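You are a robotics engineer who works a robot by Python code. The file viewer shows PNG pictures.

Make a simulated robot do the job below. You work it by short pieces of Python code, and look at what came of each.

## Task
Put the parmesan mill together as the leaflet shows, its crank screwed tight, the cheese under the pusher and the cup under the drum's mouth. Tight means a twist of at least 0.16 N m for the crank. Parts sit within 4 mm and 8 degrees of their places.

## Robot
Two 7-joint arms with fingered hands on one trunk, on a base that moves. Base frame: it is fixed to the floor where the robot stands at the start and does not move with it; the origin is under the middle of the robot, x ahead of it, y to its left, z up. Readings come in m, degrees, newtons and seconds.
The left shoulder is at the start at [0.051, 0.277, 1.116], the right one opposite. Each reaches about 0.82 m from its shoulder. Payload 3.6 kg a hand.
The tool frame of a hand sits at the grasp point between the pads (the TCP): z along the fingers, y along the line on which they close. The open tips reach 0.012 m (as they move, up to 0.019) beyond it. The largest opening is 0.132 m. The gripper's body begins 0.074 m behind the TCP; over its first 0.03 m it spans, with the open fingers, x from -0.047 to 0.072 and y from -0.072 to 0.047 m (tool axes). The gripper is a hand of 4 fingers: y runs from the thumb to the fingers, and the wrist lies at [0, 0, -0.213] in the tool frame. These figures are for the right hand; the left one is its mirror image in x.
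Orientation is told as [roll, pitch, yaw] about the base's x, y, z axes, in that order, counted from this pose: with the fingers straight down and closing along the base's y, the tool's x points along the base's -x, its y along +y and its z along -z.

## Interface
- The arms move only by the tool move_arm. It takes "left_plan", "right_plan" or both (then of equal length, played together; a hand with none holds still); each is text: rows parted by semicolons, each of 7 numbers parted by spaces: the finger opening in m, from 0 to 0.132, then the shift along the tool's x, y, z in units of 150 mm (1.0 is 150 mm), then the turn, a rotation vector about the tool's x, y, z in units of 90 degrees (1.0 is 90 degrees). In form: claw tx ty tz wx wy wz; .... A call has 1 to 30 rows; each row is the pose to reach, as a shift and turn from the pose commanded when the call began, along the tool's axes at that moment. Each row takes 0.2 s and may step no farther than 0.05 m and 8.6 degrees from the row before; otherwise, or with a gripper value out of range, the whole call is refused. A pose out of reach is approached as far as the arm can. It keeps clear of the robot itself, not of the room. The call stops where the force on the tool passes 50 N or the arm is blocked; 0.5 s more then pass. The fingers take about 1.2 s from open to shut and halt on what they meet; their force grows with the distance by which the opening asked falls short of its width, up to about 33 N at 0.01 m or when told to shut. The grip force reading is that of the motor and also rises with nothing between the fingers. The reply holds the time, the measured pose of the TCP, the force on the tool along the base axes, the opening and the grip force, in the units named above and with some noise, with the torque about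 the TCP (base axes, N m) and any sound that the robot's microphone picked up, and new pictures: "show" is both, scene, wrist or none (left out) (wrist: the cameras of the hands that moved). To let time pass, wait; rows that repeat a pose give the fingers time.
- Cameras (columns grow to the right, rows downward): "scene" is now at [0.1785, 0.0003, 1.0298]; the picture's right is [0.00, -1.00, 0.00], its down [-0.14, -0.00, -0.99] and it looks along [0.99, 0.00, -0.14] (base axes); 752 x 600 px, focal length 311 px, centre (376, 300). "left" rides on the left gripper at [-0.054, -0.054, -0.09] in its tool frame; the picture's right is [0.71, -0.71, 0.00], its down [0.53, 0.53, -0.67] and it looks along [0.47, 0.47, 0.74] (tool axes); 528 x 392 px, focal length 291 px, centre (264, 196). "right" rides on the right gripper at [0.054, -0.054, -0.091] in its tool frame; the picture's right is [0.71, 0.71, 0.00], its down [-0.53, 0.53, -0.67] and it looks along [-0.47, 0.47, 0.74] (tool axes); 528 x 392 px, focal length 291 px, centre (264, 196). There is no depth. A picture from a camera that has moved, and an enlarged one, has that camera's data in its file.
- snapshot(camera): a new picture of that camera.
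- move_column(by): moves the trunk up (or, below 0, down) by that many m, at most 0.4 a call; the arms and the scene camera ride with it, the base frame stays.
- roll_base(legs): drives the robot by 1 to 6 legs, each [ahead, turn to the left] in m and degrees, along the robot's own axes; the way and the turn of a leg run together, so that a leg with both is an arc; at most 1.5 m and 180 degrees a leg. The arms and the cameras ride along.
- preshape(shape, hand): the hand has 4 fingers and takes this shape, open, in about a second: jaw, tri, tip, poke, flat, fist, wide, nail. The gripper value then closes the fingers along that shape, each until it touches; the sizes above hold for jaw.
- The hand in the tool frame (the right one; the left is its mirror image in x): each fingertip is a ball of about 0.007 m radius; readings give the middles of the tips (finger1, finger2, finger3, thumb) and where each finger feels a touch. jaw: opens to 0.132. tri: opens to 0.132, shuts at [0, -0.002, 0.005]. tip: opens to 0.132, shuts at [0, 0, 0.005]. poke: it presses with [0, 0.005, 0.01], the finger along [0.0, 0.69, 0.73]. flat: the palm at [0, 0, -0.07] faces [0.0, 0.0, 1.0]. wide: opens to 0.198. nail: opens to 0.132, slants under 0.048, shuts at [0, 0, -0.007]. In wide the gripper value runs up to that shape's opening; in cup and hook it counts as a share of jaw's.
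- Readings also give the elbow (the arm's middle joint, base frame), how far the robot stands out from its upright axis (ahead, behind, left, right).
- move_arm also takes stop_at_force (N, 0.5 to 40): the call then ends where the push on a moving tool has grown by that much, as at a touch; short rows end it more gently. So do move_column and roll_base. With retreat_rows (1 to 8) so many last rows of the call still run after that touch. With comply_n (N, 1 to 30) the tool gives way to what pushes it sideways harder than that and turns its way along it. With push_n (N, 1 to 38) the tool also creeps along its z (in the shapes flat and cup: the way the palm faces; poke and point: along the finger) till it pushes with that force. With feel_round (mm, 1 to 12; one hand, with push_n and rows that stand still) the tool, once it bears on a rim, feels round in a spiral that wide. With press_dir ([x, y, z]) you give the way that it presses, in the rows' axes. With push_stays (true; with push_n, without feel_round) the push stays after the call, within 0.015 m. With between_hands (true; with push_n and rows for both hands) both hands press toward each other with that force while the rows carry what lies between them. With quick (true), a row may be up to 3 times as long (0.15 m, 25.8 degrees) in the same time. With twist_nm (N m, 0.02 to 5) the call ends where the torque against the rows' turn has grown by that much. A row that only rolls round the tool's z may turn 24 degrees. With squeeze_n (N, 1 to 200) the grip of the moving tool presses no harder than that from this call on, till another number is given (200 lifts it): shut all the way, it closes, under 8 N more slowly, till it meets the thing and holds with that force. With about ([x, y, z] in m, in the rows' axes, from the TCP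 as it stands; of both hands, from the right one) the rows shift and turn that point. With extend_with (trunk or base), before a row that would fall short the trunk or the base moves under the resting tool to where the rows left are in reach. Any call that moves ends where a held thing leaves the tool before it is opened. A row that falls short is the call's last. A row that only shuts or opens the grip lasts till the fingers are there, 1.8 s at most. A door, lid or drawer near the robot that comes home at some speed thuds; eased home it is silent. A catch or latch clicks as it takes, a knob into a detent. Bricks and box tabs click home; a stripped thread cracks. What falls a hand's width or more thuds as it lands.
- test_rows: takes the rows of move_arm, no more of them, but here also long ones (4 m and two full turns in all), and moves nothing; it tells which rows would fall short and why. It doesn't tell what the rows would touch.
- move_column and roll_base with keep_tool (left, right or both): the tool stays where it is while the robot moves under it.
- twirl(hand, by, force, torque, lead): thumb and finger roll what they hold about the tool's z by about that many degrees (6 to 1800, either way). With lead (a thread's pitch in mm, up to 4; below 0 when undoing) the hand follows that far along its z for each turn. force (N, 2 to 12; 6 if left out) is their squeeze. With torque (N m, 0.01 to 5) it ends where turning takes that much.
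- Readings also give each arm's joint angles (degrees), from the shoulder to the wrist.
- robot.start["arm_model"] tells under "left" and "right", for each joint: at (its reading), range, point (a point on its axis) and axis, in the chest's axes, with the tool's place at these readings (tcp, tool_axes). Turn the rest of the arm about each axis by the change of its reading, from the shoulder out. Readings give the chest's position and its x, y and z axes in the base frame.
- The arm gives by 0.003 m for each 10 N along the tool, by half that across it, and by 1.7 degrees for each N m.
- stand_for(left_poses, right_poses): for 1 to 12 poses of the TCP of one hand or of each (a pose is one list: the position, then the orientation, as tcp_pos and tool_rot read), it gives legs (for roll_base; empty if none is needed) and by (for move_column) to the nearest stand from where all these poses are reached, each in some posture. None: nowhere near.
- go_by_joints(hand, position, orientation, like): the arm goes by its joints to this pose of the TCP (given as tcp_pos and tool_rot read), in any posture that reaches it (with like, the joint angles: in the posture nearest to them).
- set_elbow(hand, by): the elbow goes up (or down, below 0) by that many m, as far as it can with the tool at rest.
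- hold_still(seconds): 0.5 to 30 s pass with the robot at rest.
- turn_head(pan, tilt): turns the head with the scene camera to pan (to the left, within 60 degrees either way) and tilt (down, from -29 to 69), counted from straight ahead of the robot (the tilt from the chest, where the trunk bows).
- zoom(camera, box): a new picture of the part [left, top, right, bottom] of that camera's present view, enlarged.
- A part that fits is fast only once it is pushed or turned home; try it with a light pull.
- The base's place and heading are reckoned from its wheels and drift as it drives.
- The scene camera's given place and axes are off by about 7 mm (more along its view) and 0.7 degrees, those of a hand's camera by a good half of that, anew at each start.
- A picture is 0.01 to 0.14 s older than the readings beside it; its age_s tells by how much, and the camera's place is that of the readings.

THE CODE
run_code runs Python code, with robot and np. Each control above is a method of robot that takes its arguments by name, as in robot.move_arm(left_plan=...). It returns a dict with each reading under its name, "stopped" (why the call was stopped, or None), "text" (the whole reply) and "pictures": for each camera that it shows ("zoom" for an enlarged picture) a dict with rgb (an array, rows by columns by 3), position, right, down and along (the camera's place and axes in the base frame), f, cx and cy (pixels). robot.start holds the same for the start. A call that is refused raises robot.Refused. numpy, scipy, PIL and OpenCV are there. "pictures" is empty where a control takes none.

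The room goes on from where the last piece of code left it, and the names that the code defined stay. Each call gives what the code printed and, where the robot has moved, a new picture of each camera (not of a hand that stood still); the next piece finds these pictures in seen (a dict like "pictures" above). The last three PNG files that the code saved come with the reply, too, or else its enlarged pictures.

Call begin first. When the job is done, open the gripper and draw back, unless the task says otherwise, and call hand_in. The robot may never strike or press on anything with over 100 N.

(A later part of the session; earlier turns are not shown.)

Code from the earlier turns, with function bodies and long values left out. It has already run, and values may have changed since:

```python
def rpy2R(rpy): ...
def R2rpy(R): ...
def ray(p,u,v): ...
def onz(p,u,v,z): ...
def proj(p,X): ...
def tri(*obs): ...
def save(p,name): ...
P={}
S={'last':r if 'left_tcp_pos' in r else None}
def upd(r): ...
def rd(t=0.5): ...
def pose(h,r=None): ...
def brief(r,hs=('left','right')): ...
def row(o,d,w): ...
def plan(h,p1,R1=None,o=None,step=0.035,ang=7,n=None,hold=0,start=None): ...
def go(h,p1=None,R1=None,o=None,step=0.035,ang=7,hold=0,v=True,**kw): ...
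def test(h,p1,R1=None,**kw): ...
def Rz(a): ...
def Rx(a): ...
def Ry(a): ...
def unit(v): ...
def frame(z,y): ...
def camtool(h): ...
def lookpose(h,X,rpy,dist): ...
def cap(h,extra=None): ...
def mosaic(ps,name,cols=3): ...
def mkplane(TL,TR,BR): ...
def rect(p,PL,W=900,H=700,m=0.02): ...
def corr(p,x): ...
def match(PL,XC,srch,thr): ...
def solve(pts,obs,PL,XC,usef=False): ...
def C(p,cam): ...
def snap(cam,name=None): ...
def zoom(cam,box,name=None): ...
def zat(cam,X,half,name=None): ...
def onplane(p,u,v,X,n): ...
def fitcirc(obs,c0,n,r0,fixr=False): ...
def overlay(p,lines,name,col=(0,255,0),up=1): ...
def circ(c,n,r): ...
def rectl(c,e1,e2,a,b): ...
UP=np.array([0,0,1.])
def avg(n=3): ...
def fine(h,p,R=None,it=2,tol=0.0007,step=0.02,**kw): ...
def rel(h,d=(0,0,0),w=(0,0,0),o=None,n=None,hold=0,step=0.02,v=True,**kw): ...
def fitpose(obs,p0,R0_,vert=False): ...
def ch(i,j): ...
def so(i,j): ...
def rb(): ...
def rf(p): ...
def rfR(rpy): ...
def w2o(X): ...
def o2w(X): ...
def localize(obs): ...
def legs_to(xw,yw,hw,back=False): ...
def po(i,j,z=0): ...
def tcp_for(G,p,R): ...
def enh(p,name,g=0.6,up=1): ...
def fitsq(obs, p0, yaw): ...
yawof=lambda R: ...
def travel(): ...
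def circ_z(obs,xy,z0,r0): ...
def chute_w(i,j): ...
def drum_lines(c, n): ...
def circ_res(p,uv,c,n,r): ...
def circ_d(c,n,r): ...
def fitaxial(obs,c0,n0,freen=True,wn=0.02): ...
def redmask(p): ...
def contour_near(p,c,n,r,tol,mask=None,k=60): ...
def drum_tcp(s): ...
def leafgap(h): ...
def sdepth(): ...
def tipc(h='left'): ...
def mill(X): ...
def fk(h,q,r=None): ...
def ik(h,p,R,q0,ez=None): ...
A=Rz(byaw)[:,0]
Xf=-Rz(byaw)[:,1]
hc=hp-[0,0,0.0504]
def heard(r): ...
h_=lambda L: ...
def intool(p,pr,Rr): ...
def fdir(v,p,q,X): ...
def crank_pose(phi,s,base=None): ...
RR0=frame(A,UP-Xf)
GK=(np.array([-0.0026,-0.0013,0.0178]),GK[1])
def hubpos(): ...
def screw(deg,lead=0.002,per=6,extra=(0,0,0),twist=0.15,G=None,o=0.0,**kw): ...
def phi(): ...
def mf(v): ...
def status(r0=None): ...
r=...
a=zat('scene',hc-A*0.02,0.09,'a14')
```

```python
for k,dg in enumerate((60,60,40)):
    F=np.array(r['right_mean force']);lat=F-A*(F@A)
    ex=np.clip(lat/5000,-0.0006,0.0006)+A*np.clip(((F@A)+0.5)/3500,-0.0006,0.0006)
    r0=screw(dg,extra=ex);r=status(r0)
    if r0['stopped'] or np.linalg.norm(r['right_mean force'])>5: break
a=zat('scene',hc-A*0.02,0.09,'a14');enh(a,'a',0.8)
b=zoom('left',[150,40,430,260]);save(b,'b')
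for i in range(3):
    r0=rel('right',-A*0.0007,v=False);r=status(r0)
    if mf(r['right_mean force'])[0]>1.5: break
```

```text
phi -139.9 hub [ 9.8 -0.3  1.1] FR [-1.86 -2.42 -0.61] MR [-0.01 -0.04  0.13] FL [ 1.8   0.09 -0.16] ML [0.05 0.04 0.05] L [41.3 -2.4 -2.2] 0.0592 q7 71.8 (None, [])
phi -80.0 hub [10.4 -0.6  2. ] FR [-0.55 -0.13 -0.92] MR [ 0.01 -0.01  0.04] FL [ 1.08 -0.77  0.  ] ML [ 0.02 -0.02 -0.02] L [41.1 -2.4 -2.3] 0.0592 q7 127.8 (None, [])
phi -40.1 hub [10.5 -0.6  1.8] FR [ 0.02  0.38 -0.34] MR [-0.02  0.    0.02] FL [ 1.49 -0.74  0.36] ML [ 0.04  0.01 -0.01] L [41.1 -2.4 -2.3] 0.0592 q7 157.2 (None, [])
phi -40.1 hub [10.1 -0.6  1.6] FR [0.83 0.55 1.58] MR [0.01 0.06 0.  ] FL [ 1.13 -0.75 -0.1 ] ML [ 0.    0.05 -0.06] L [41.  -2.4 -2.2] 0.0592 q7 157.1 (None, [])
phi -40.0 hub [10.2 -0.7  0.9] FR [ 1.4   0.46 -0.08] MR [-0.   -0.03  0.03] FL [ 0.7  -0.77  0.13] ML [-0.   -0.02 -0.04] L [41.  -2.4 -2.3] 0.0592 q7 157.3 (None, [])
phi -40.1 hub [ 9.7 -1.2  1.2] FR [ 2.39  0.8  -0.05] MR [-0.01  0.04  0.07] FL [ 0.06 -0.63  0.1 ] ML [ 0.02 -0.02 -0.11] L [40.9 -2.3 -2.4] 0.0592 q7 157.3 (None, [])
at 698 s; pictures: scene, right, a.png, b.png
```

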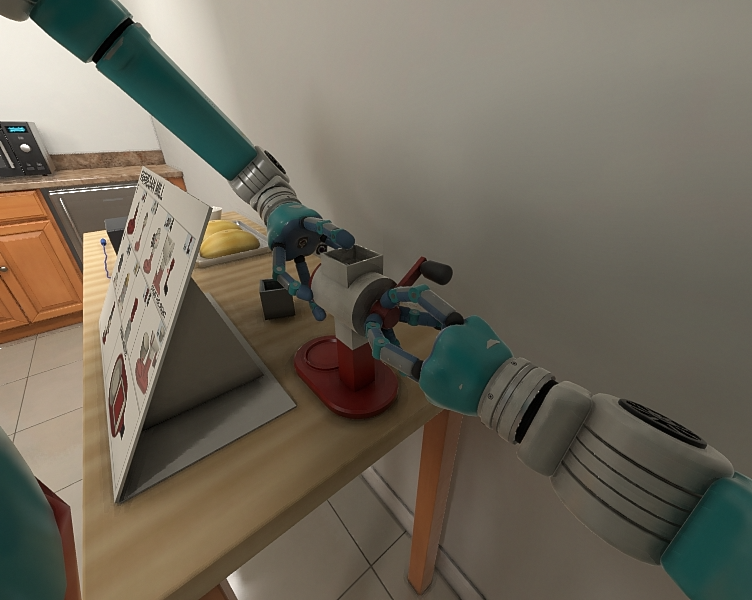

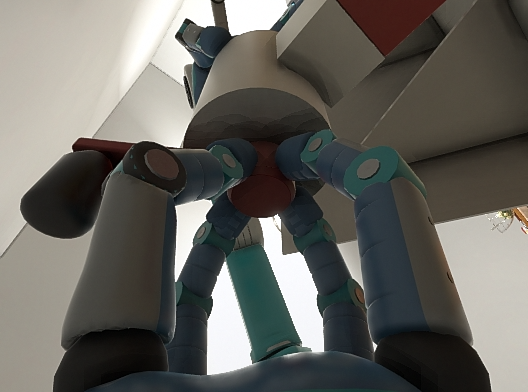

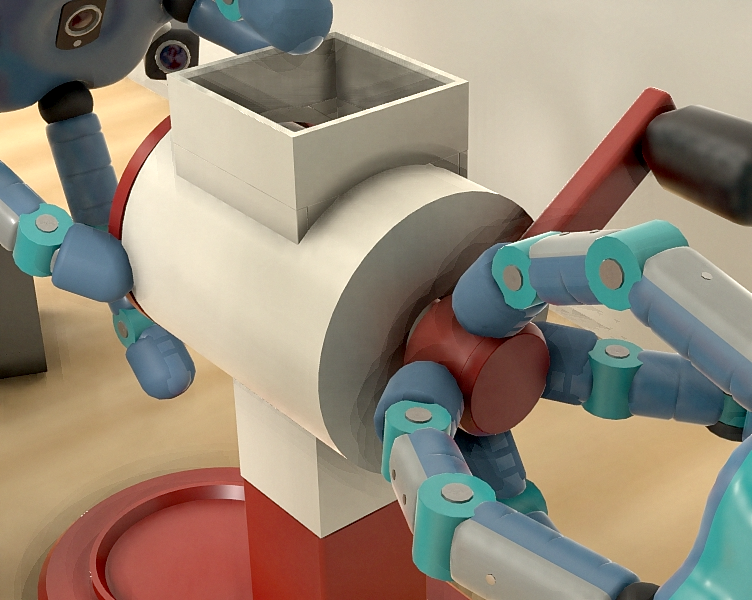

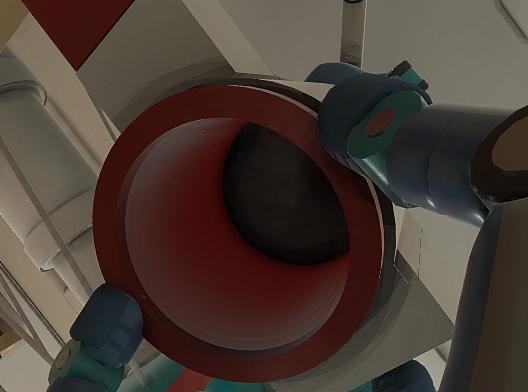

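```python
r0=rel('right',A*0.0012,v=False);r=status(r0)
HUBT=pose('right')
r0=rel('right',o=0.048,hold=3,v=False);r=status(r0)
r0=rel('right',-A*0.032,step=0.006,v=False,stop_at_force=3);r=status(r0)
r0=rel('left',-A*0.0012,step=0.0006,v=False);r=status(r0)
a=zat('scene',hc-A*0.03,0.1,'a14');enh(a,'a',0.8)
b=zoom('right',[130,60,400,260],'b14');enh(b,'b',0.8)
```

```text
phi -40.1 hub [10.  -0.8  0.9] FR [ 0.31 -0.64 -0.19] MR [0.01 0.02 0.14] FL [ 0.98 -0.61  0.05] ML [ 0.    0.   -0.07] L [41.  -2.4 -2.4] 0.0592 q7 157.1 (None, [])
phi -40.2 hub [10.3 -0.6  0.9] FR [ 0.03  0.45 -0.05] MR [-0.03 -0.01  0.  ] FL [ 1.12 -0.77 -0.12] ML [0.04 0.01 0.  ] L [41.1 -2.4 -2.3] 0.0592 q7 157.1 (None, [])
phi -40.1 hub [-23.   -0.8   0.8] FR [-0.18 -0.26 -0.02] MR [-0.03 -0.01  0.01] FL [ 1.24 -0.52 -0.35] ML [0.   0.01 0.  ] L [41.1 -2.4 -2.3] 0.0592 q7 158.6 (None, [])
phi -40.2 hub [-22.9  -0.6   0.7] FR [0.2  0.31 0.06] MR [ 0.03 -0.   -0.03] FL [2.62 0.86 0.38] ML [-0.   -0.01 -0.03] L [40.9 -2.5 -2.2] 0.0592 q7 158.6 (None, [])
at 707 s; pictures: scene, right, a.png, b.png
```

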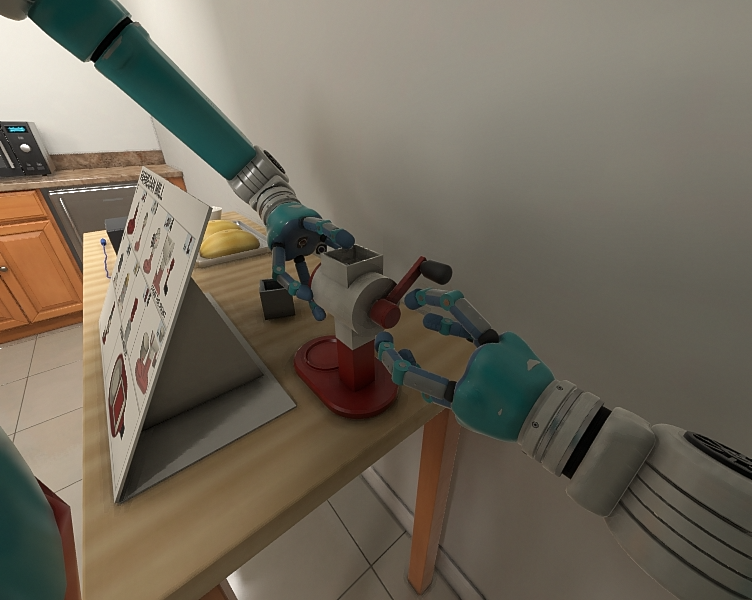

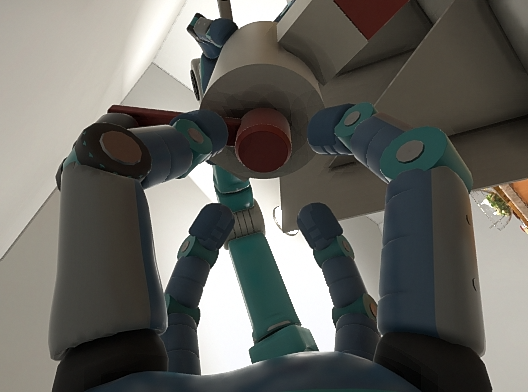

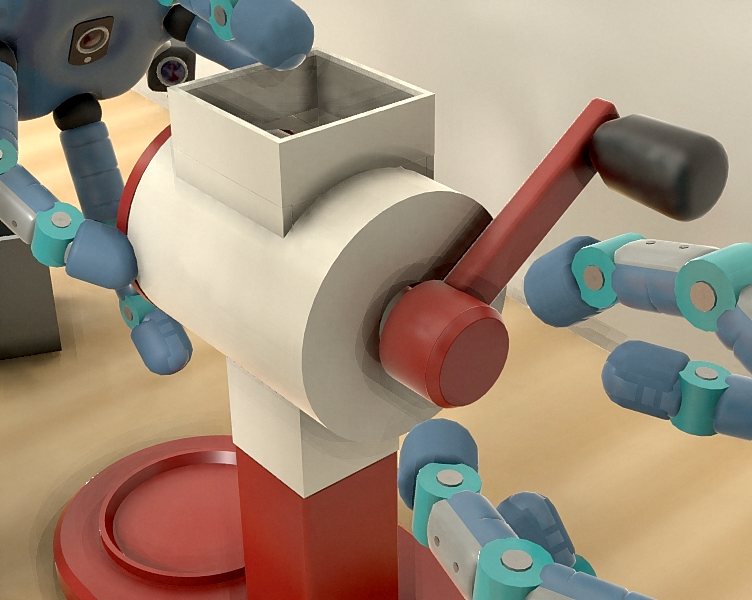

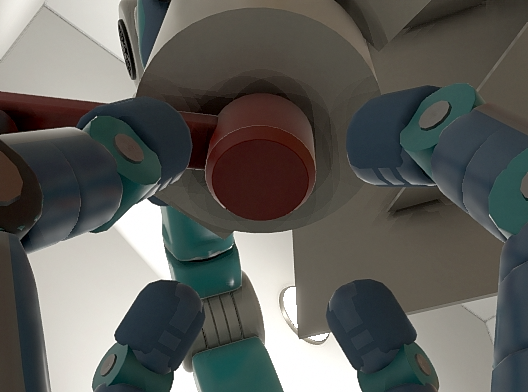

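```python
ht,e=tri((a,476,362),(b,260,180));print('hub top',mill(ht),e)
def armang(p,u,v,s):
    X=onplane(p,u,v,ht+A*s,A)-ht;return np.degrees(np.arctan2(-X[2],X@Xf)),np.hypot(X[2],X@Xf)
print('arm',armang(a,613,112,0.012))
psi=armang(a,613,112,0.012)[0]
def roll_to(target,cur,o):
    d=target-cur
    while abs(d)>0.5:
        dd=float(np.clip(d,-160,160));n=int(np.ceil(abs(dd)/16))
        r=upd(robot.move_arm(right_plan=';'.join(row(o,[0,0,0],[0,0,np.radians(dd*(i+1)/n)]) for i in range(n))))
        if r['stopped']: print(r['stopped']);break
        d-=dd
r0=rel('left',A*0.0007,v=False)
ph=psi+90
roll_to(ph,320,0.048)
Rg=RR0@Rz(ph)
r=fine('right',ht-A*0.025,Rg,it=1,step=0.004,stop_at_force=3);rd()
b=zoom('right',[180,80,350,206],'b14');pr,Rr=pose('right');overlay(b,[circ(ht,A,0.012),circ(pr+Rr[:,2]*((ht-pr)@A),A,0.0141)],'b')
```

```text
hub top [-66.9   2.4  -1.9] [0.0006, 0.0006]
arm (np.float64(-38.62093241277977), np.float64(0.07527209365297845))
right at [ 0.6734 -0.1095  0.985 ] err [-0.7 -0.1 -1.3] deg 0.49 F [-0.01, 0.1, 0.05] M [0.003, -0.013, 0.007] w 0.048
at 714 s; pictures: scene, right, b.png
```

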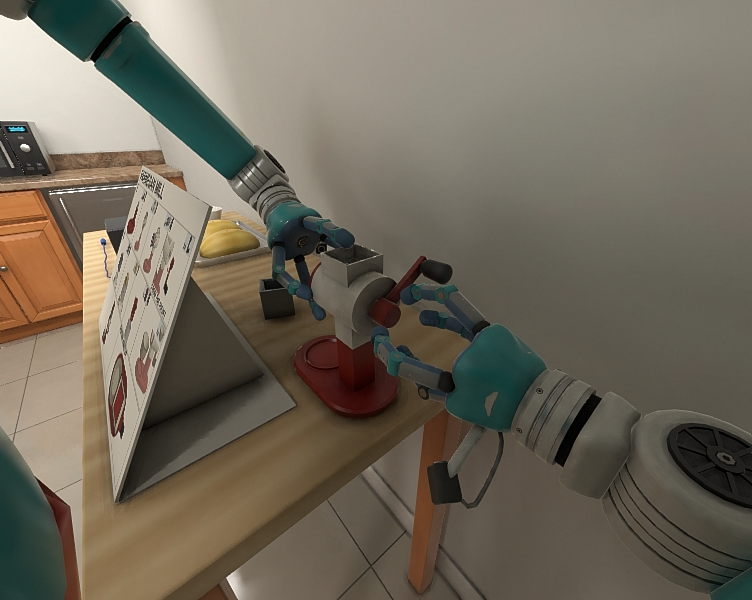

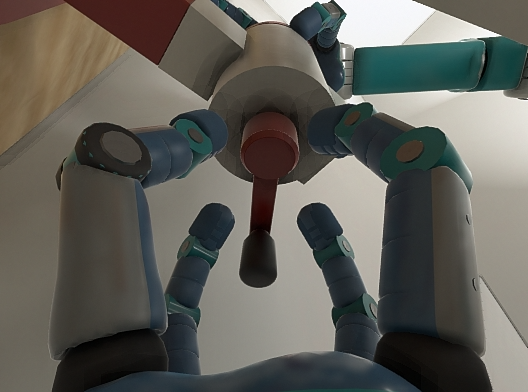

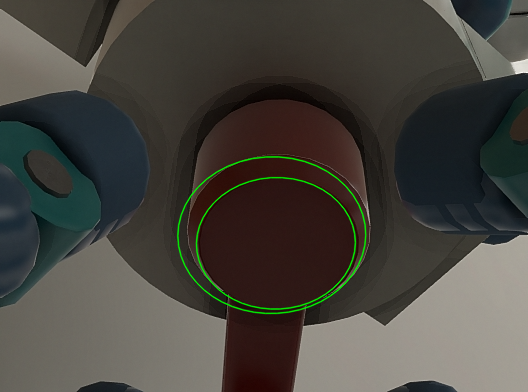

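```python
h2=onplane(b,279,242,ht,A);d=h2-pr;d_lat=d-A*(d@A);print(mf(d_lat*1000))
r=rel('right',d_lat+A*((d@A)+0.0005),A*5,step=0.004,stop_at_force=3,v=False);print(r['stopped'])
r0=rel('right',o=0.0,hold=2,squeeze_n=15,v=False);r=status(r0);print(r['right_fingertips'],r['right_gripper_force'])
GK=(np.array([0,0,0.019]),np.array([0,0,1.]))
def stroke(steps,pushF=0.3,twist=0.12,per=6):
    r=S['last']
    for dg in steps:
        F=np.array(r['right_mean force']);lat=F-A*(F@A)
        ex=np.clip(lat/5000,-0.0006,0.0006)+A*np.clip(((F@A)+pushF)/3500,-0.0006,0.0006)
        r0=screw(dg,extra=ex,twist=twist,per=per);r=status(r0)
        if r0['stopped'] or np.linalg.norm(r['right_mean force'])>5 or abs(mf(r['right_wrist_torque'])[0])>0.13: break
stroke([45,45,45,45,45,40])
a=zat('scene',hc-A*0.02,0.09,'a14');enh(a,'a',0.8)
```

```text
[-0.   -0.34  1.1 ]
None
phi 56.5 hub [11.2  3.  -2.1] FR [ 0.72 -0.29  0.61] MR [-0.03  0.01  0.02] FL [ 2.48  0.52 -0.22] ML [-0.01  0.05 -0.08] L [40.7 -2.  -1.9] 0.0583 q7 -81.2 (None, [])
[[0.0182, 0.0006, 0.0049], [0.0001, 0.018, 0.0051], [-0.0173, 0.001, 0.0051], [0.0006, -0.0167, 0.005]] 11.0
phi 101.3 hub [11.5 -1.  -0.3] FR [0.41 0.21 0.38] MR [0.02 0.02 0.02] FL [ 1.75 -0.13  0.18] ML [ 0.03  0.01 -0.09] L [40.9 -1.9 -1.8] 0.0581 q7 -44.8 (None, [])
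phi 146.3 hub [11.9 -0.4  0.1] FR [-0.57 -1.42  0.89] MR [0.02 0.07 0.03] FL [ 2.12 -0.02 -0.04] ML [ 0.02  0.01 -0.04] L [40.8 -2.  -1.8] 0.0587 q7 -4.1 (None, [])
phi -168.6 hub [11.6 -0.7  1. ] FR [-0.76 -1.05  0.78] MR [-0.04  0.    0.  ] FL [ 1.8   0.06 -0.2 ] ML [ 0.02  0.03 -0.01] L [40.7 -2.  -1.7] 0.0587 q7 42.6 (None, [])
phi -123.4 hub [11.7 -1.3  0.6] FR [-0.19  1.45  3.75] MR [-0.09  0.04  0.03] FL [ 2.18 -0.48  0.38] ML [ 0.    0.   -0.09] L [40.7 -1.9 -1.6] 0.0585 q7 87.3 (None, [])
phi -78.7 hub [12.7 -0.8 -0.9] FR [-1.15  0.02  0.46] MR [-0.06  0.01  0.03] FL [ 2.4  -0.49  0.07] ML [ 0.02  0.01 -0.01] L [40.8 -1.9 -1.7] 0.0585 q7 132.6 (None, [])
phi -38.9 hub [12.6 -0.1  1.1] FR [ 1.04 -0.61 -0.94] MR [-0.01  0.01  0.05] FL [ 1.52 -0.15 -0.24] ML [ 0.05  0.01 -0.01] L [40.7 -1.9 -1.8] 0.0585 q7 161.0 (None, [])
at 736 s; pictures: scene, right, a.png
```

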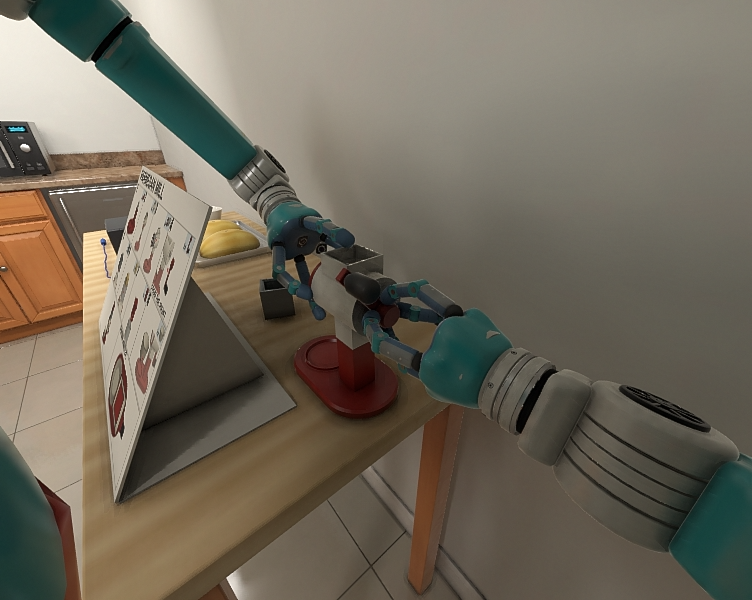

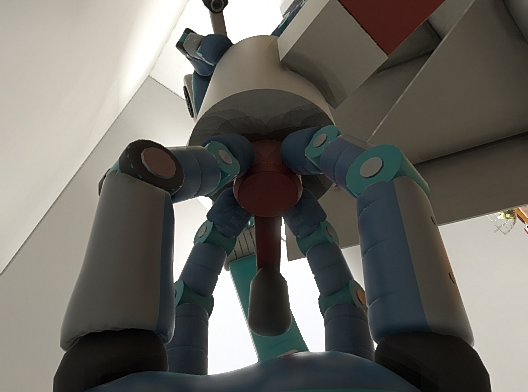

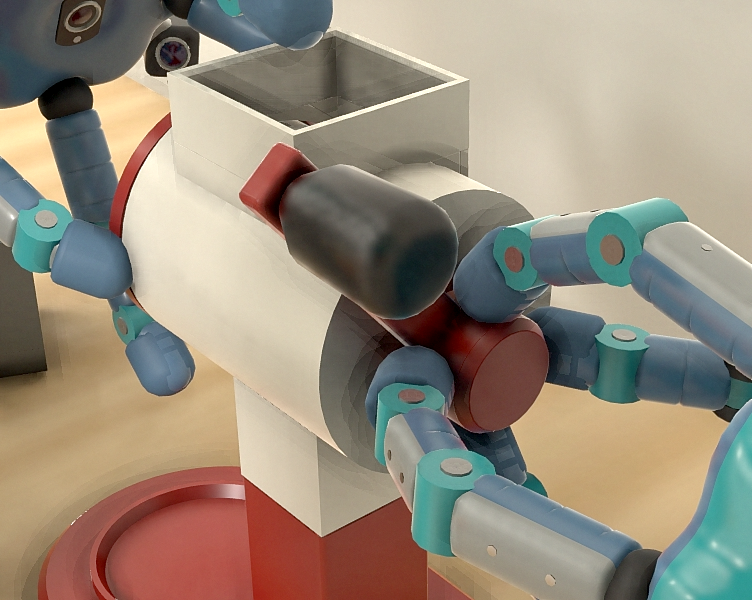

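```python
def regrip_back():
    cur=phi()%360
    r0=rel('right',o=0.048,hold=2,v=False)
    r0=rel('right',-A*0.028,step=0.007,v=False,stop_at_force=3)
    roll_to(cur-270,cur,0.048);r=status(r0)
regrip_back()
a=zat('scene',hc-A*0.05,0.06,'a14');enh(a,'a',0.8)
b=zoom('right',[180,80,350,206],'b14');enh(b,'b',0.8)
```

```text
phi 51.4 hub [-15.3  -0.7   0.4] FR [-0.16 -0.06  0.07] MR [ 0.01 -0.   -0.04] FL [ 2.09 -0.44 -0.05] ML [-0.03  0.02 -0.01] L [40.8 -1.9 -1.7] 0.0585 q7 -75.2 (None, [])
at 744 s; pictures: scene, right, a.png, b.png
```

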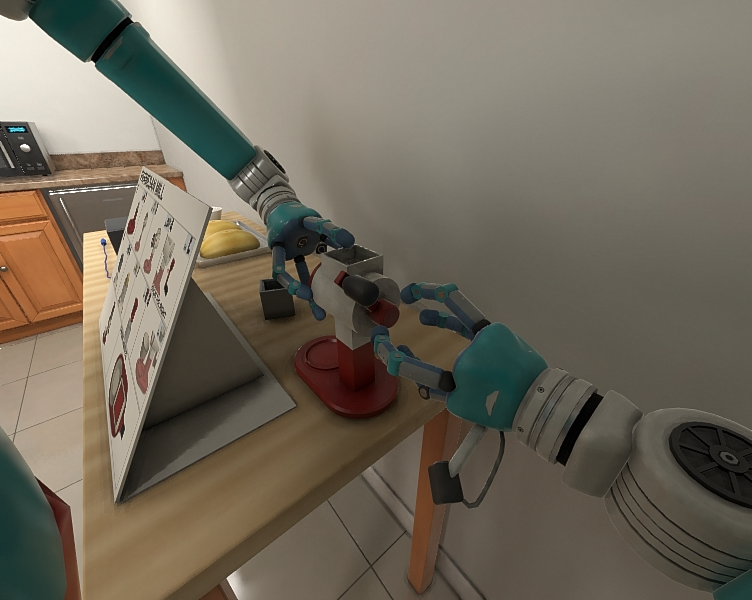

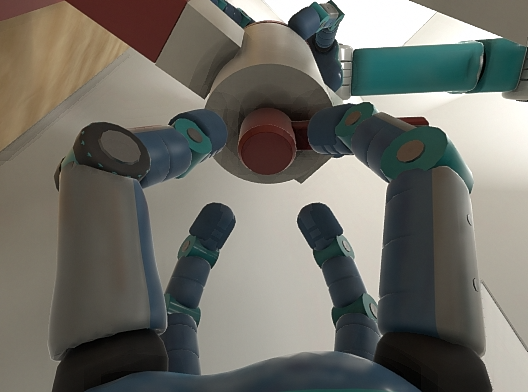

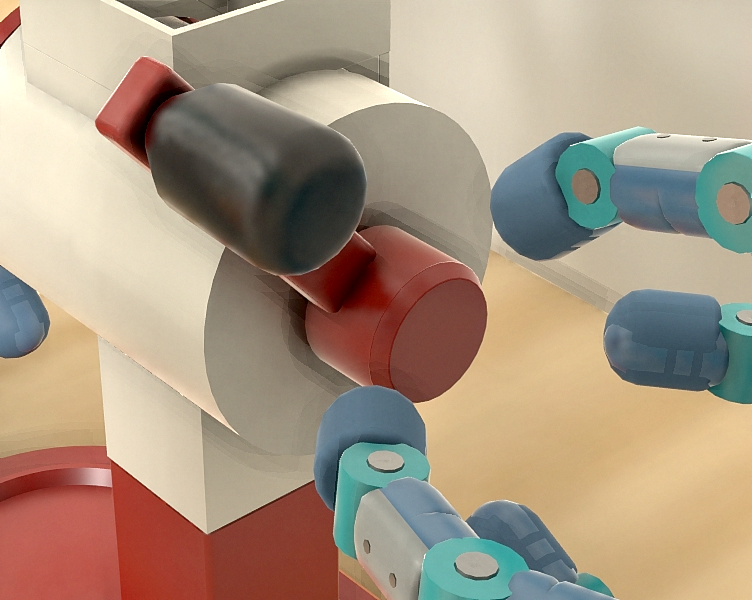

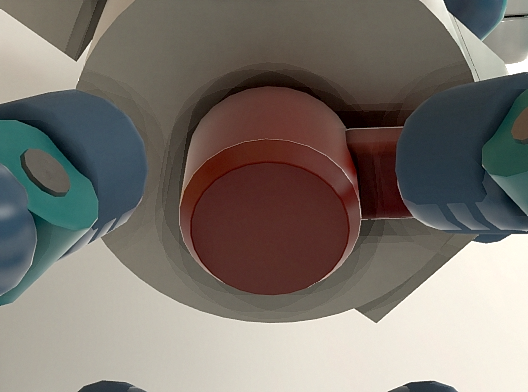

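```python
ht,e=tri((a,439,340),(b,270,228));print('hub top',mill(ht),e)
def regrip_fwd(uv,dphi=0):
    pr,Rr=pose('right');h2=onplane(P['b14'],*uv,ht,A);d=h2-pr;d_lat=d-A*(d@A);print(mf(d_lat*1000),d@A)
    r=rel('right',d_lat+A*((d@A)+0.0005),A*dphi,step=0.004,stop_at_force=3,v=False);print(r['stopped'])
    r0=rel('right',o=0.0,hold=2,squeeze_n=20,v=False);r=status(r0);print(r['right_fingertips'],r['right_gripper_force'])
regrip_fwd((270,228))
stroke([30]*9,twist=0.12,per=4)
a=zat('scene',hc-A*0.02,0.09,'a14');enh(a,'a',0.8)
```

```text
hub top [-65.6   0.6  -1.9] [0.0003, 0.0003]
[-0.   -0.54 -1.49] 0.026741500949389048
None
phi 51.4 hub [11.  -0.5 -0.6] FR [ 1.05 -0.02  0.01] MR [ 0.    0.   -0.03] FL [ 1.55 -0.1   0.23] ML [-0.01 -0.03 -0.1 ] L [41.1 -1.6 -1.6] 0.0577 q7 -86.0 (None, [])
[[0.0185, 0.0004, 0.0047], [-0.0007, 0.0192, 0.0048], [-0.0168, -0.0009, 0.0053], [0.0, -0.0163, 0.005]] 14.1
phi 81.3 hub [12.3  0.4 -1.5] FR [-0.51 -1.    0.21] MR [-0.02  0.    0.02] FL [2.5  0.76 0.3 ] ML [ 0.05 -0.03 -0.07] L [41.3 -1.7 -1.7] 0.0576 q7 -64.0 (None, [])
phi 111.1 hub [11.7 -1.1 -1.8] FR [-0.03 -1.69  1.43] MR [-0.04  0.03  0.04] FL [3.11 0.72 0.08] ML [ 0.01  0.04 -0.06] L [41.2 -1.8 -1.7] 0.0577 q7 -40.0 (None, [])
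phi 141.5 hub [12.1 -2.  -0.2] FR [-1.33 -1.67  2.46] MR [-0.07  0.02  0.09] FL [3.28 0.38 0.19] ML [ 0.04  0.01 -0.03] L [41.1 -2.1 -1.5] 0.0577 q7 -8.6 (None, [])
phi 171.6 hub [11.1 -2.1  0.6] FR [ 1.25 -0.33  2.65] MR [-0.04  0.03  0.06] FL [2.5  0.55 0.88] ML [-0.   -0.01 -0.02] L [40.9 -2.  -1.5] 0.0577 q7 22.3 (None, [])
phi -158.4 hub [13.3 -1.9  2.4] FR [-1.48 -0.29  3.6 ] MR [-0.03  0.03  0.09] FL [2.93 0.62 0.32] ML [0.03 0.02 0.  ] L [41.  -2.  -1.5] 0.0577 q7 53.2 (None, [])
phi -128.6 hub [12.9 -1.8  2.8] FR [1.12 1.47 3.33] MR [-0.01  0.04  0.02] FL [ 1.76 -0.05  0.7 ] ML [ 0.    0.02 -0.04] L [40.9 -1.8 -1.5] 0.0575 q7 82.3 (None, [])
phi -98.6 hub [12.7 -1.7  2.2] FR [0.06 0.74 3.15] MR [-0.03  0.06  0.01] FL [ 2.29 -0.04  0.06] ML [-0.01  0.01 -0.04] L [40.9 -1.9 -1.6] 0.0576 q7 111.1 (None, [])
phi -68.4 hub [13.1 -1.6  2.4] FR [-0.14  2.22  0.68] MR [0.   0.02 0.01] FL [ 2.57 -0.93  0.14] ML [-0.01 -0.02 -0.05] L [40.9 -1.7 -1.8] 0.0576 q7 139.0 (None, [])
phi -39.0 hub [13.  -2.   0.4] FR [0.06 1.98 0.13] MR [-0.02 -0.01  0.01] FL [ 2.17 -0.55 -0.15] ML [ 0.01  0.03 -0.05] L [40.9 -1.8 -1.8] 0.0576 q7 159.2 (None, [])
at 775 s; pictures: scene, right, a.png
```

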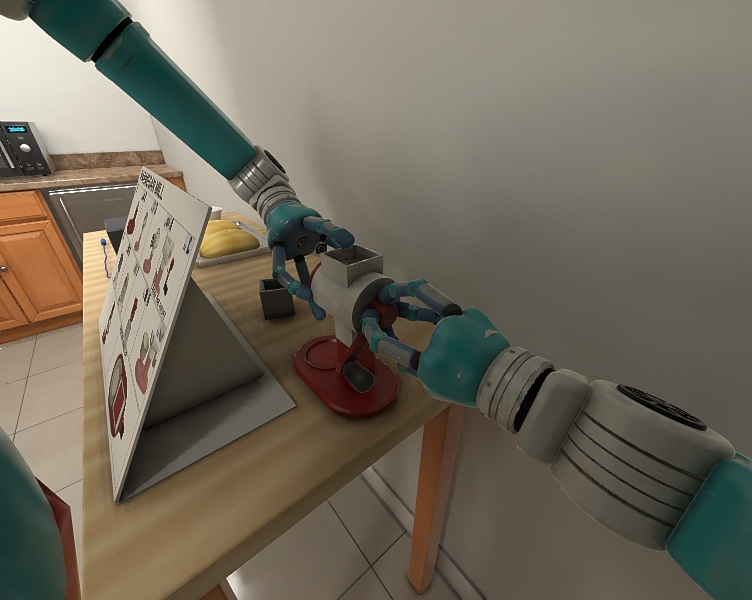

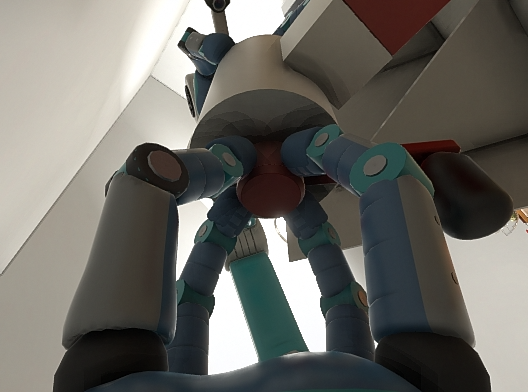

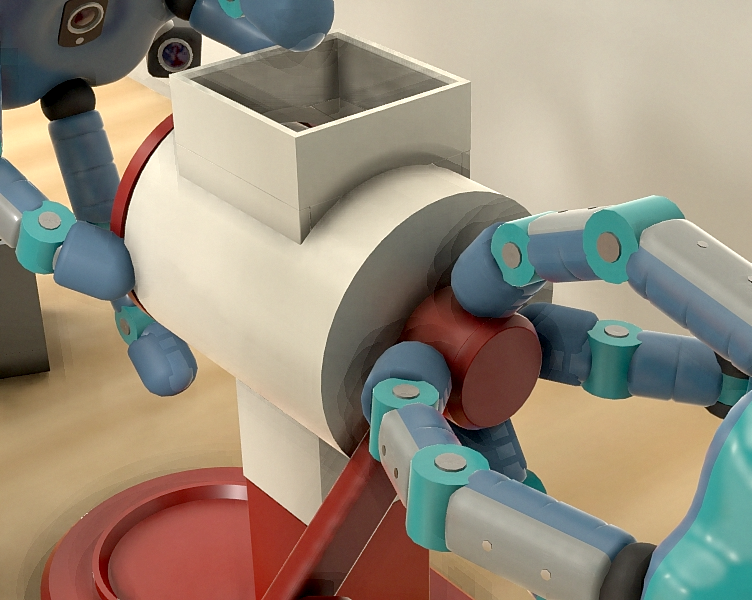

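```python
regrip_back()
a=zat('scene',hc-A*0.05,0.06,'a14');enh(a,'a',0.8)
b=zoom('right',[180,80,350,206],'b14');enh(b,'b',0.8)
c=zoom('left',[150,40,430,260]);save(c,'c')
```

```text
phi 51.4 hub [-13.4  -2.2   1.4] FR [-0.16 -0.06 -0.05] MR [-0.01  0.01 -0.01] FL [ 2.48 -0.18 -0.04] ML [ 0.01 -0.01 -0.02] L [41.  -1.9 -1.7] 0.0576 q7 -74.2 (None, [])
at 783 s; pictures: scene, right, a.png, b.png, c.png
```

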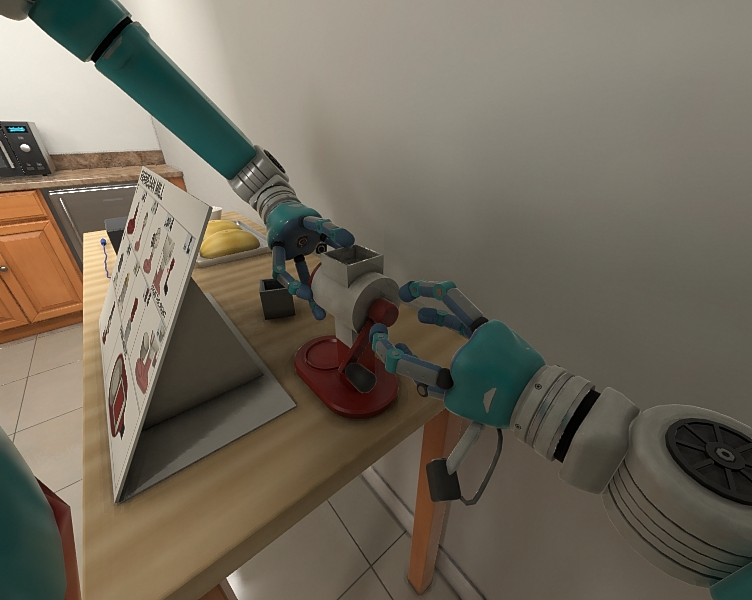

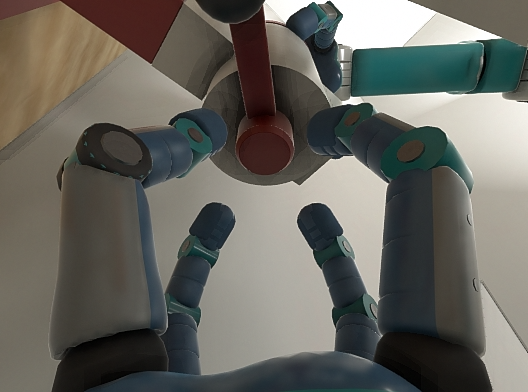

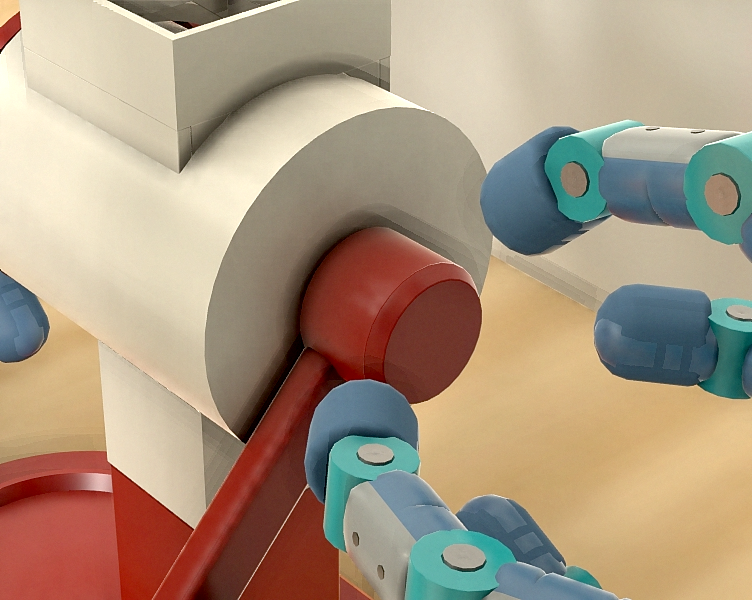

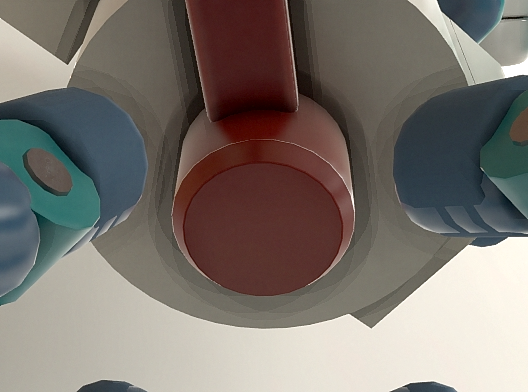

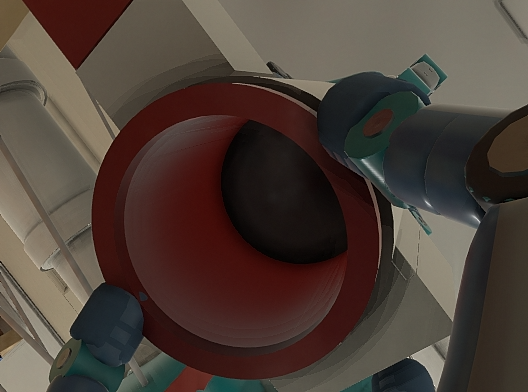

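```python
ht,e=tri((a,433,341),(b,263,229));print('hub top',mill(ht),e)
regrip_fwd((261,231),-5)
def setG():
    global GK
    t=np.array(S['last']['right_fingertips']);GK=(np.array([(t[0,0]+t[2,0])/2,(t[1,1]+t[3,1])/2,0.019]),np.array([0,0,1.]));print('G',GK[0])
setG()
stroke([30]*9,twist=0.12,per=4)
a=zat('scene',hc-A*0.02,0.09,'a14');enh(a,'a',0.8)
```

```text
hub top [-64.9   0.2  -1.2] [0.0, 0.0]
[-0.    1.29 -1.7 ] 0.025485076065858387
None
phi 46.9 hub [11.7  1.2  0.2] FR [ 0.49 -0.22  0.07] MR [ 0.08 -0.01  0.05] FL [ 1.87 -0.17  0.14] ML [-0.04 -0.01 -0.08] L [41.  -1.9 -1.7] 0.0576 q7 -90.4 (None, [])
[[0.0198, 0.0, 0.0051], [-0.0002, 0.0174, 0.005], [-0.0146, 0.0004, 0.0039], [-0.0009, -0.0157, 0.005]] 14.8
G [0.0026 0.0009 0.019 ]
phi 76.4 hub [12.6 -2.6  1.7] FR [0.66 0.06 0.04] MR [-0.01  0.01  0.01] FL [ 2.24 -0.17  0.04] ML [ 0.02 -0.04 -0.04] L [40.9 -1.9 -1.8] 0.0581 q7 -68.2 (None, [])
phi 106.2 hub [13.8 -2.   1.8] FR [0.14 1.23 0.15] MR [-0.02  0.01  0.06] FL [ 2.81 -0.43  0.3 ] ML [ 0.01  0.01 -0.06] L [40.9 -1.9 -1.8] 0.0581 q7 -44.9 (None, [])
phi 136.7 hub [12.6 -1.5  1.3] FR [ 0.63  0.4  -0.05] MR [-0.03 -0.03  0.  ] FL [ 1.99 -0.26 -0.22] ML [-0.02 -0.03 -0.1 ] L [40.9 -1.9 -1.8] 0.0581 q7 -14.4 (None, [])
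phi 166.3 hub [12.4 -2.3  1.3] FR [-0.52  1.72 -0.12] MR [0.01 0.04 0.01] FL [ 2.24 -0.61  0.17] ML [-0.01  0.03 -0.08] L [40.9 -1.8 -1.9] 0.0581 q7 16.8 (None, [])
phi -163.6 hub [14.6 -2.2  1.5] FR [-2.73  0.45 -0.01] MR [-0.04  0.02 -0.02] FL [ 2.99 -0.6  -0.13] ML [ 0.02  0.01 -0.01] L [41.  -1.9 -1.9] 0.0581 q7 47.6 (None, [])
phi -133.9 hub [13.8 -3.2  2. ] FR [-0.19  1.77 -1.15] MR [-0.01  0.   -0.05] FL [ 2.56 -1.07 -0.22] ML [ 0.03  0.01 -0.09] L [41.  -1.8 -1.9] 0.0581 q7 74.9 (None, [])
phi -108.6 hub [13.6 -1.6  1.1] FR [0.56 0.03 0.17] MR [-0.08  0.01  0.02] FL [ 1.65 -0.01  1.11] ML [ 0.1   0.01 -0.04] L [40.2 -0.3 -2.6] 0.0581 q7 103.2 ('stopped in row 8 (right hand): the torque grew by the amount asked; the commanded pose is now the measured one', [])
at 809 s; pictures: scene, right, a.png
```

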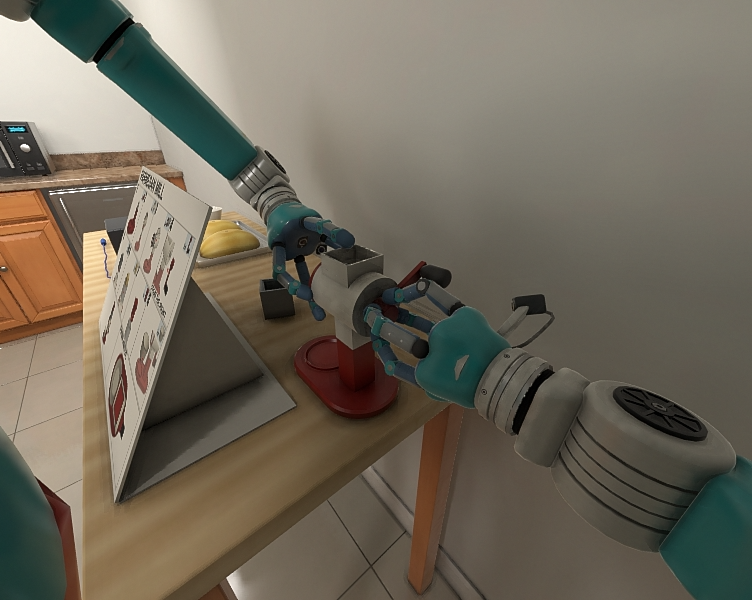

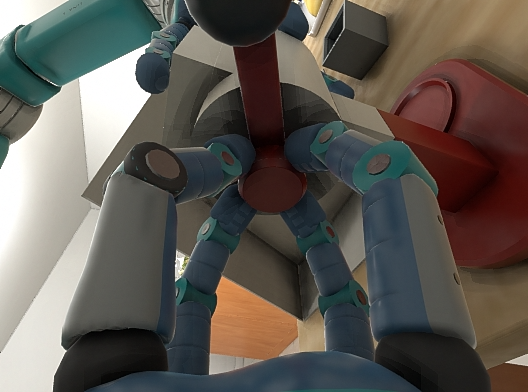

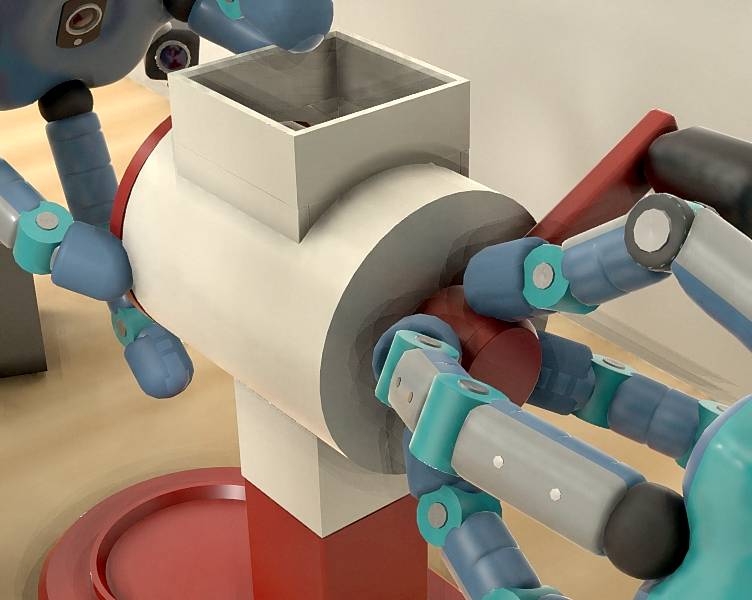

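```python
def torq(n=5):
    rs=[rd(0.5) for _ in range(n)]
    mr=np.mean([mf(x['right_wrist_torque'])[0] for x in rs]);ml=np.mean([mf(x['left_wrist_torque'])[0] for x in rs])
    print('phi',phi(),'MR %.3f ML %.3f'%(mr,ml),'FR',mf(rs[-1]['right_mean force']),'FL',mf(rs[-1]['left_mean force']),tipc(),rs[-1]['left_gripper_width'],rs[-1]['right_gripper_force'],[heard(x) for x in rs if heard(x)])
    return mr,ml
torq()
bb=[zoom('left',[150,40,430,260])]
for k in range(8):
    r0=screw(2,per=0.5,twist=None)
    if heard(r0) or r0['stopped']: print(heard(r0),r0['stopped'])
    mr,ml=torq(4)
    if -mr>0.215 or heard(r0): break
bb.append(zoom('left',[150,40,430,260]));mosaic(bb,'b',2)
```

```text
phi -108.4 MR -0.062 ML 0.116 FR [0.85 0.37 0.79] FL [1.64 0.17 1.04] [40.1 -0.3 -2.7] 0.0587 20.1 []
phi -106.8 MR -0.043 ML 0.058 FR [0.32 0.23 0.03] FL [ 1.9   0.17 -0.16] [40.2 -0.2 -3.1] 0.0583 19.4 []
phi -104.7 MR -0.050 ML 0.093 FR [ 0.67  0.17 -0.39] FL [ 1.68 -0.25  0.39] [41.  -1.4 -2.1] 0.0586 19.8 []
phi -102.7 MR -0.077 ML 0.125 FR [ 0.05 -0.1  -0.19] FL [ 2.07 -0.1  -0.14] [41.  -1.4 -2.3] 0.0586 19.7 []
phi -101.0 MR -0.103 ML 0.138 FR [-0.75  0.41  0.  ] FL [ 1.97 -0.29  0.21] [41.  -1.4 -2.3] 0.0586 20.0 []
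phi -98.9 MR -0.145 ML 0.168 FR [-1.2   0.47  0.57] FL [ 2.49 -1.13  0.21] [40.9 -1.6 -2.4] 0.0583 20.3 []
phi -96.8 MR -0.130 ML 0.163 FR [ 0.68 -0.22 -0.4 ] FL [ 1.85 -0.57  0.  ] [40.9 -1.6 -2.5] 0.0583 19.8 []
phi -94.7 MR -0.173 ML 0.175 FR [-1.13  0.44 -0.42] FL [ 1.58 -0.47  0.07] [41.1 -1.2 -3.8] 0.0583 19.9 []
phi -92.9 MR -0.175 ML 0.188 FR [-1.14 -0.33 -0.09] FL [ 2.23 -1.25 -0.06] [41.1 -1.2 -3.8] 0.0583 20.2 []
at 839 s; pictures: scene, right, b.png
```

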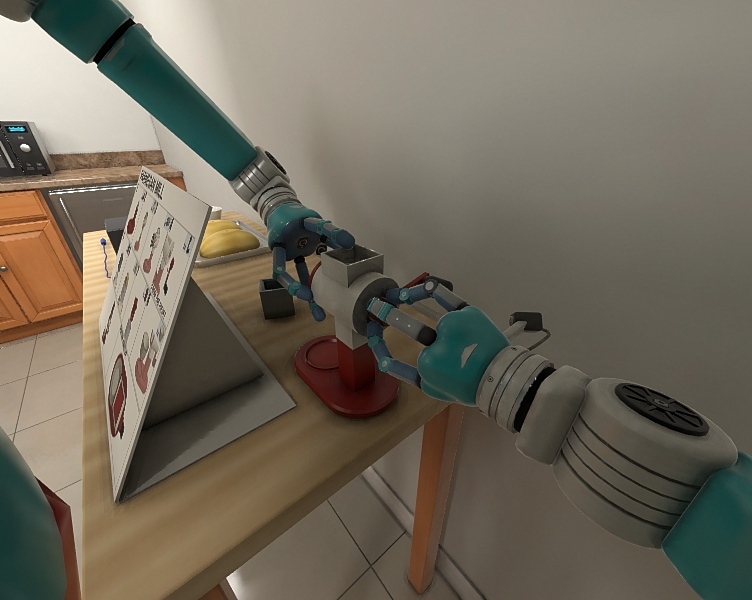

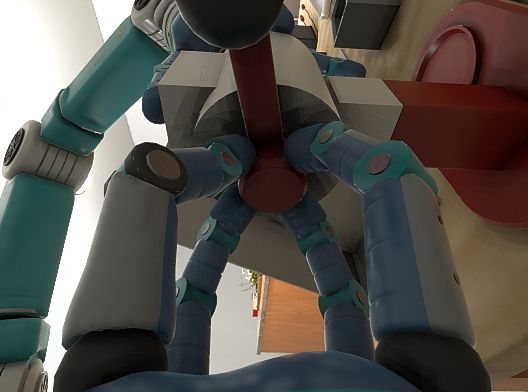

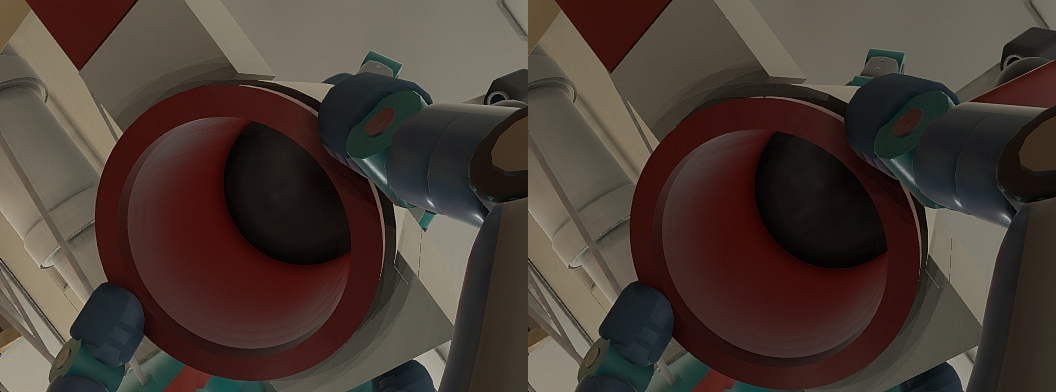

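```python
for k in range(6):
    r0=screw(2,per=0.5,twist=None)
    if heard(r0) or r0['stopped']: print(heard(r0),r0['stopped'])
    mr,ml=torq(4)
    if min(-mr,ml)>0.225 or max(-mr,ml)>0.27 or heard(r0): break
bb.append(zoom('left',[150,40,430,260]));mosaic(bb[1:],'b',2)
```

```text
phi -90.9 MR -0.188 ML 0.200 FR [-1.3  -0.12 -0.42] FL [ 2.07 -0.88  0.1 ] [41.1 -1.2 -3.8] 0.0583 19.9 []
phi -88.5 MR -0.152 ML 0.168 FR [-1.29  0.28  0.26] FL [ 1.61 -0.51 -0.18] [41.1 -1.2 -3.8] 0.0586 19.5 []
phi -87.0 MR -0.180 ML 0.173 FR [-1.04  0.09 -0.71] FL [ 2.21 -0.87 -0.09] [41.1 -1.2 -4. ] 0.0586 20.1 []
phi -84.5 MR -0.080 ML 0.058 FR [-0.76  0.68 -0.52] FL [ 2.02 -1.17  0.04] [41.1 -1.1 -3.7] 0.0586 20.0 []
phi -82.8 MR -0.068 ML 0.055 FR [-1.06  0.24 -0.37] FL [ 1.97 -0.99 -0.13] [41.1 -1.1 -3.7] 0.0586 19.9 []
phi -80.9 MR -0.115 ML 0.085 FR [ 0.15 -0.66 -0.38] FL [ 1.64 -0.99  0.23] [41.1 -1.2 -3.7] 0.0586 19.3 []
at 859 s; pictures: scene, right, b.png
```

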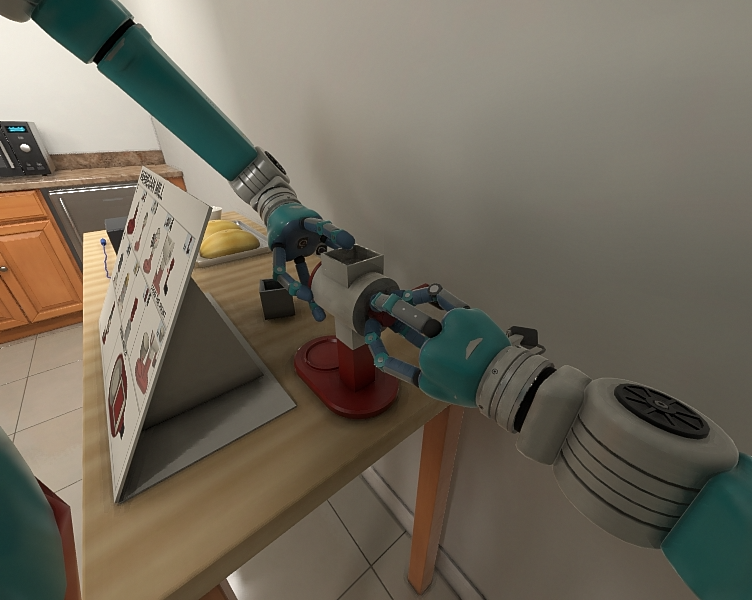

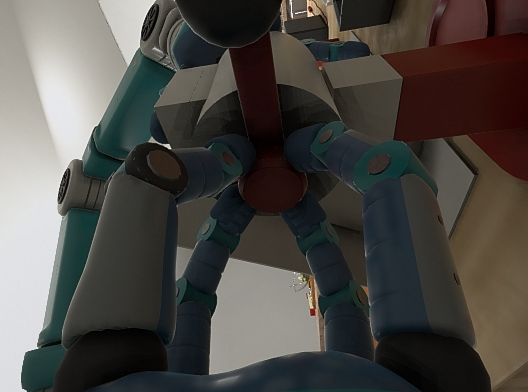

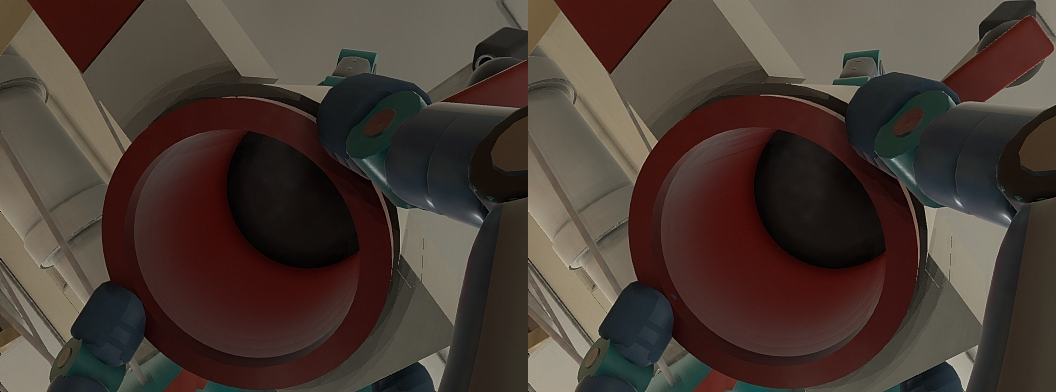

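```python
r0=screw(-3,per=0.5,twist=None);torq(2)
r0=rel('left',o=0.086,hold=3,v=False);print(heard(r0));rd()
b=zoom('left',[150,40,430,280]);pl_,Rl_=pose('left')
c0=hc+A*0.044;uv=contour_near(b,c0,-A,0.0343,16);c_,n_=fitaxial([(b,0,0.0343,uv)],c0,-A,freen=False);uv=contour_near(b,c_,-A,0.0343,4);c_,n_=fitaxial([(b,0,0.0343,uv)],c_,-A,freen=False);fl=mill(c_);print('flange',fl,'tips',tipc())
overlay(b,[circ(c_,A,0.0343)],'b');torq(2)
```

```text
phi -83.5 MR 0.025 ML -0.040 FR [-1.39 -1.79  0.16] FL [ 1.99 -0.34  0.33] [41.1 -1.1 -3.6] 0.0586 20.0 []
[]
rms mm 0.66 max 4.37
rms mm 0.22 max 1.06
flange [42.3 -0.7 -0.3] tips [40.4 -1.  -2.9]
phi -83.5 MR 0.020 ML 0.020 FR [-0.3   0.28  0.39] FL [-0.23  0.31  0.46] [40.4 -1.  -2.9] 0.086 20.2 []
at 865 s; pictures: scene, left, b.png
```

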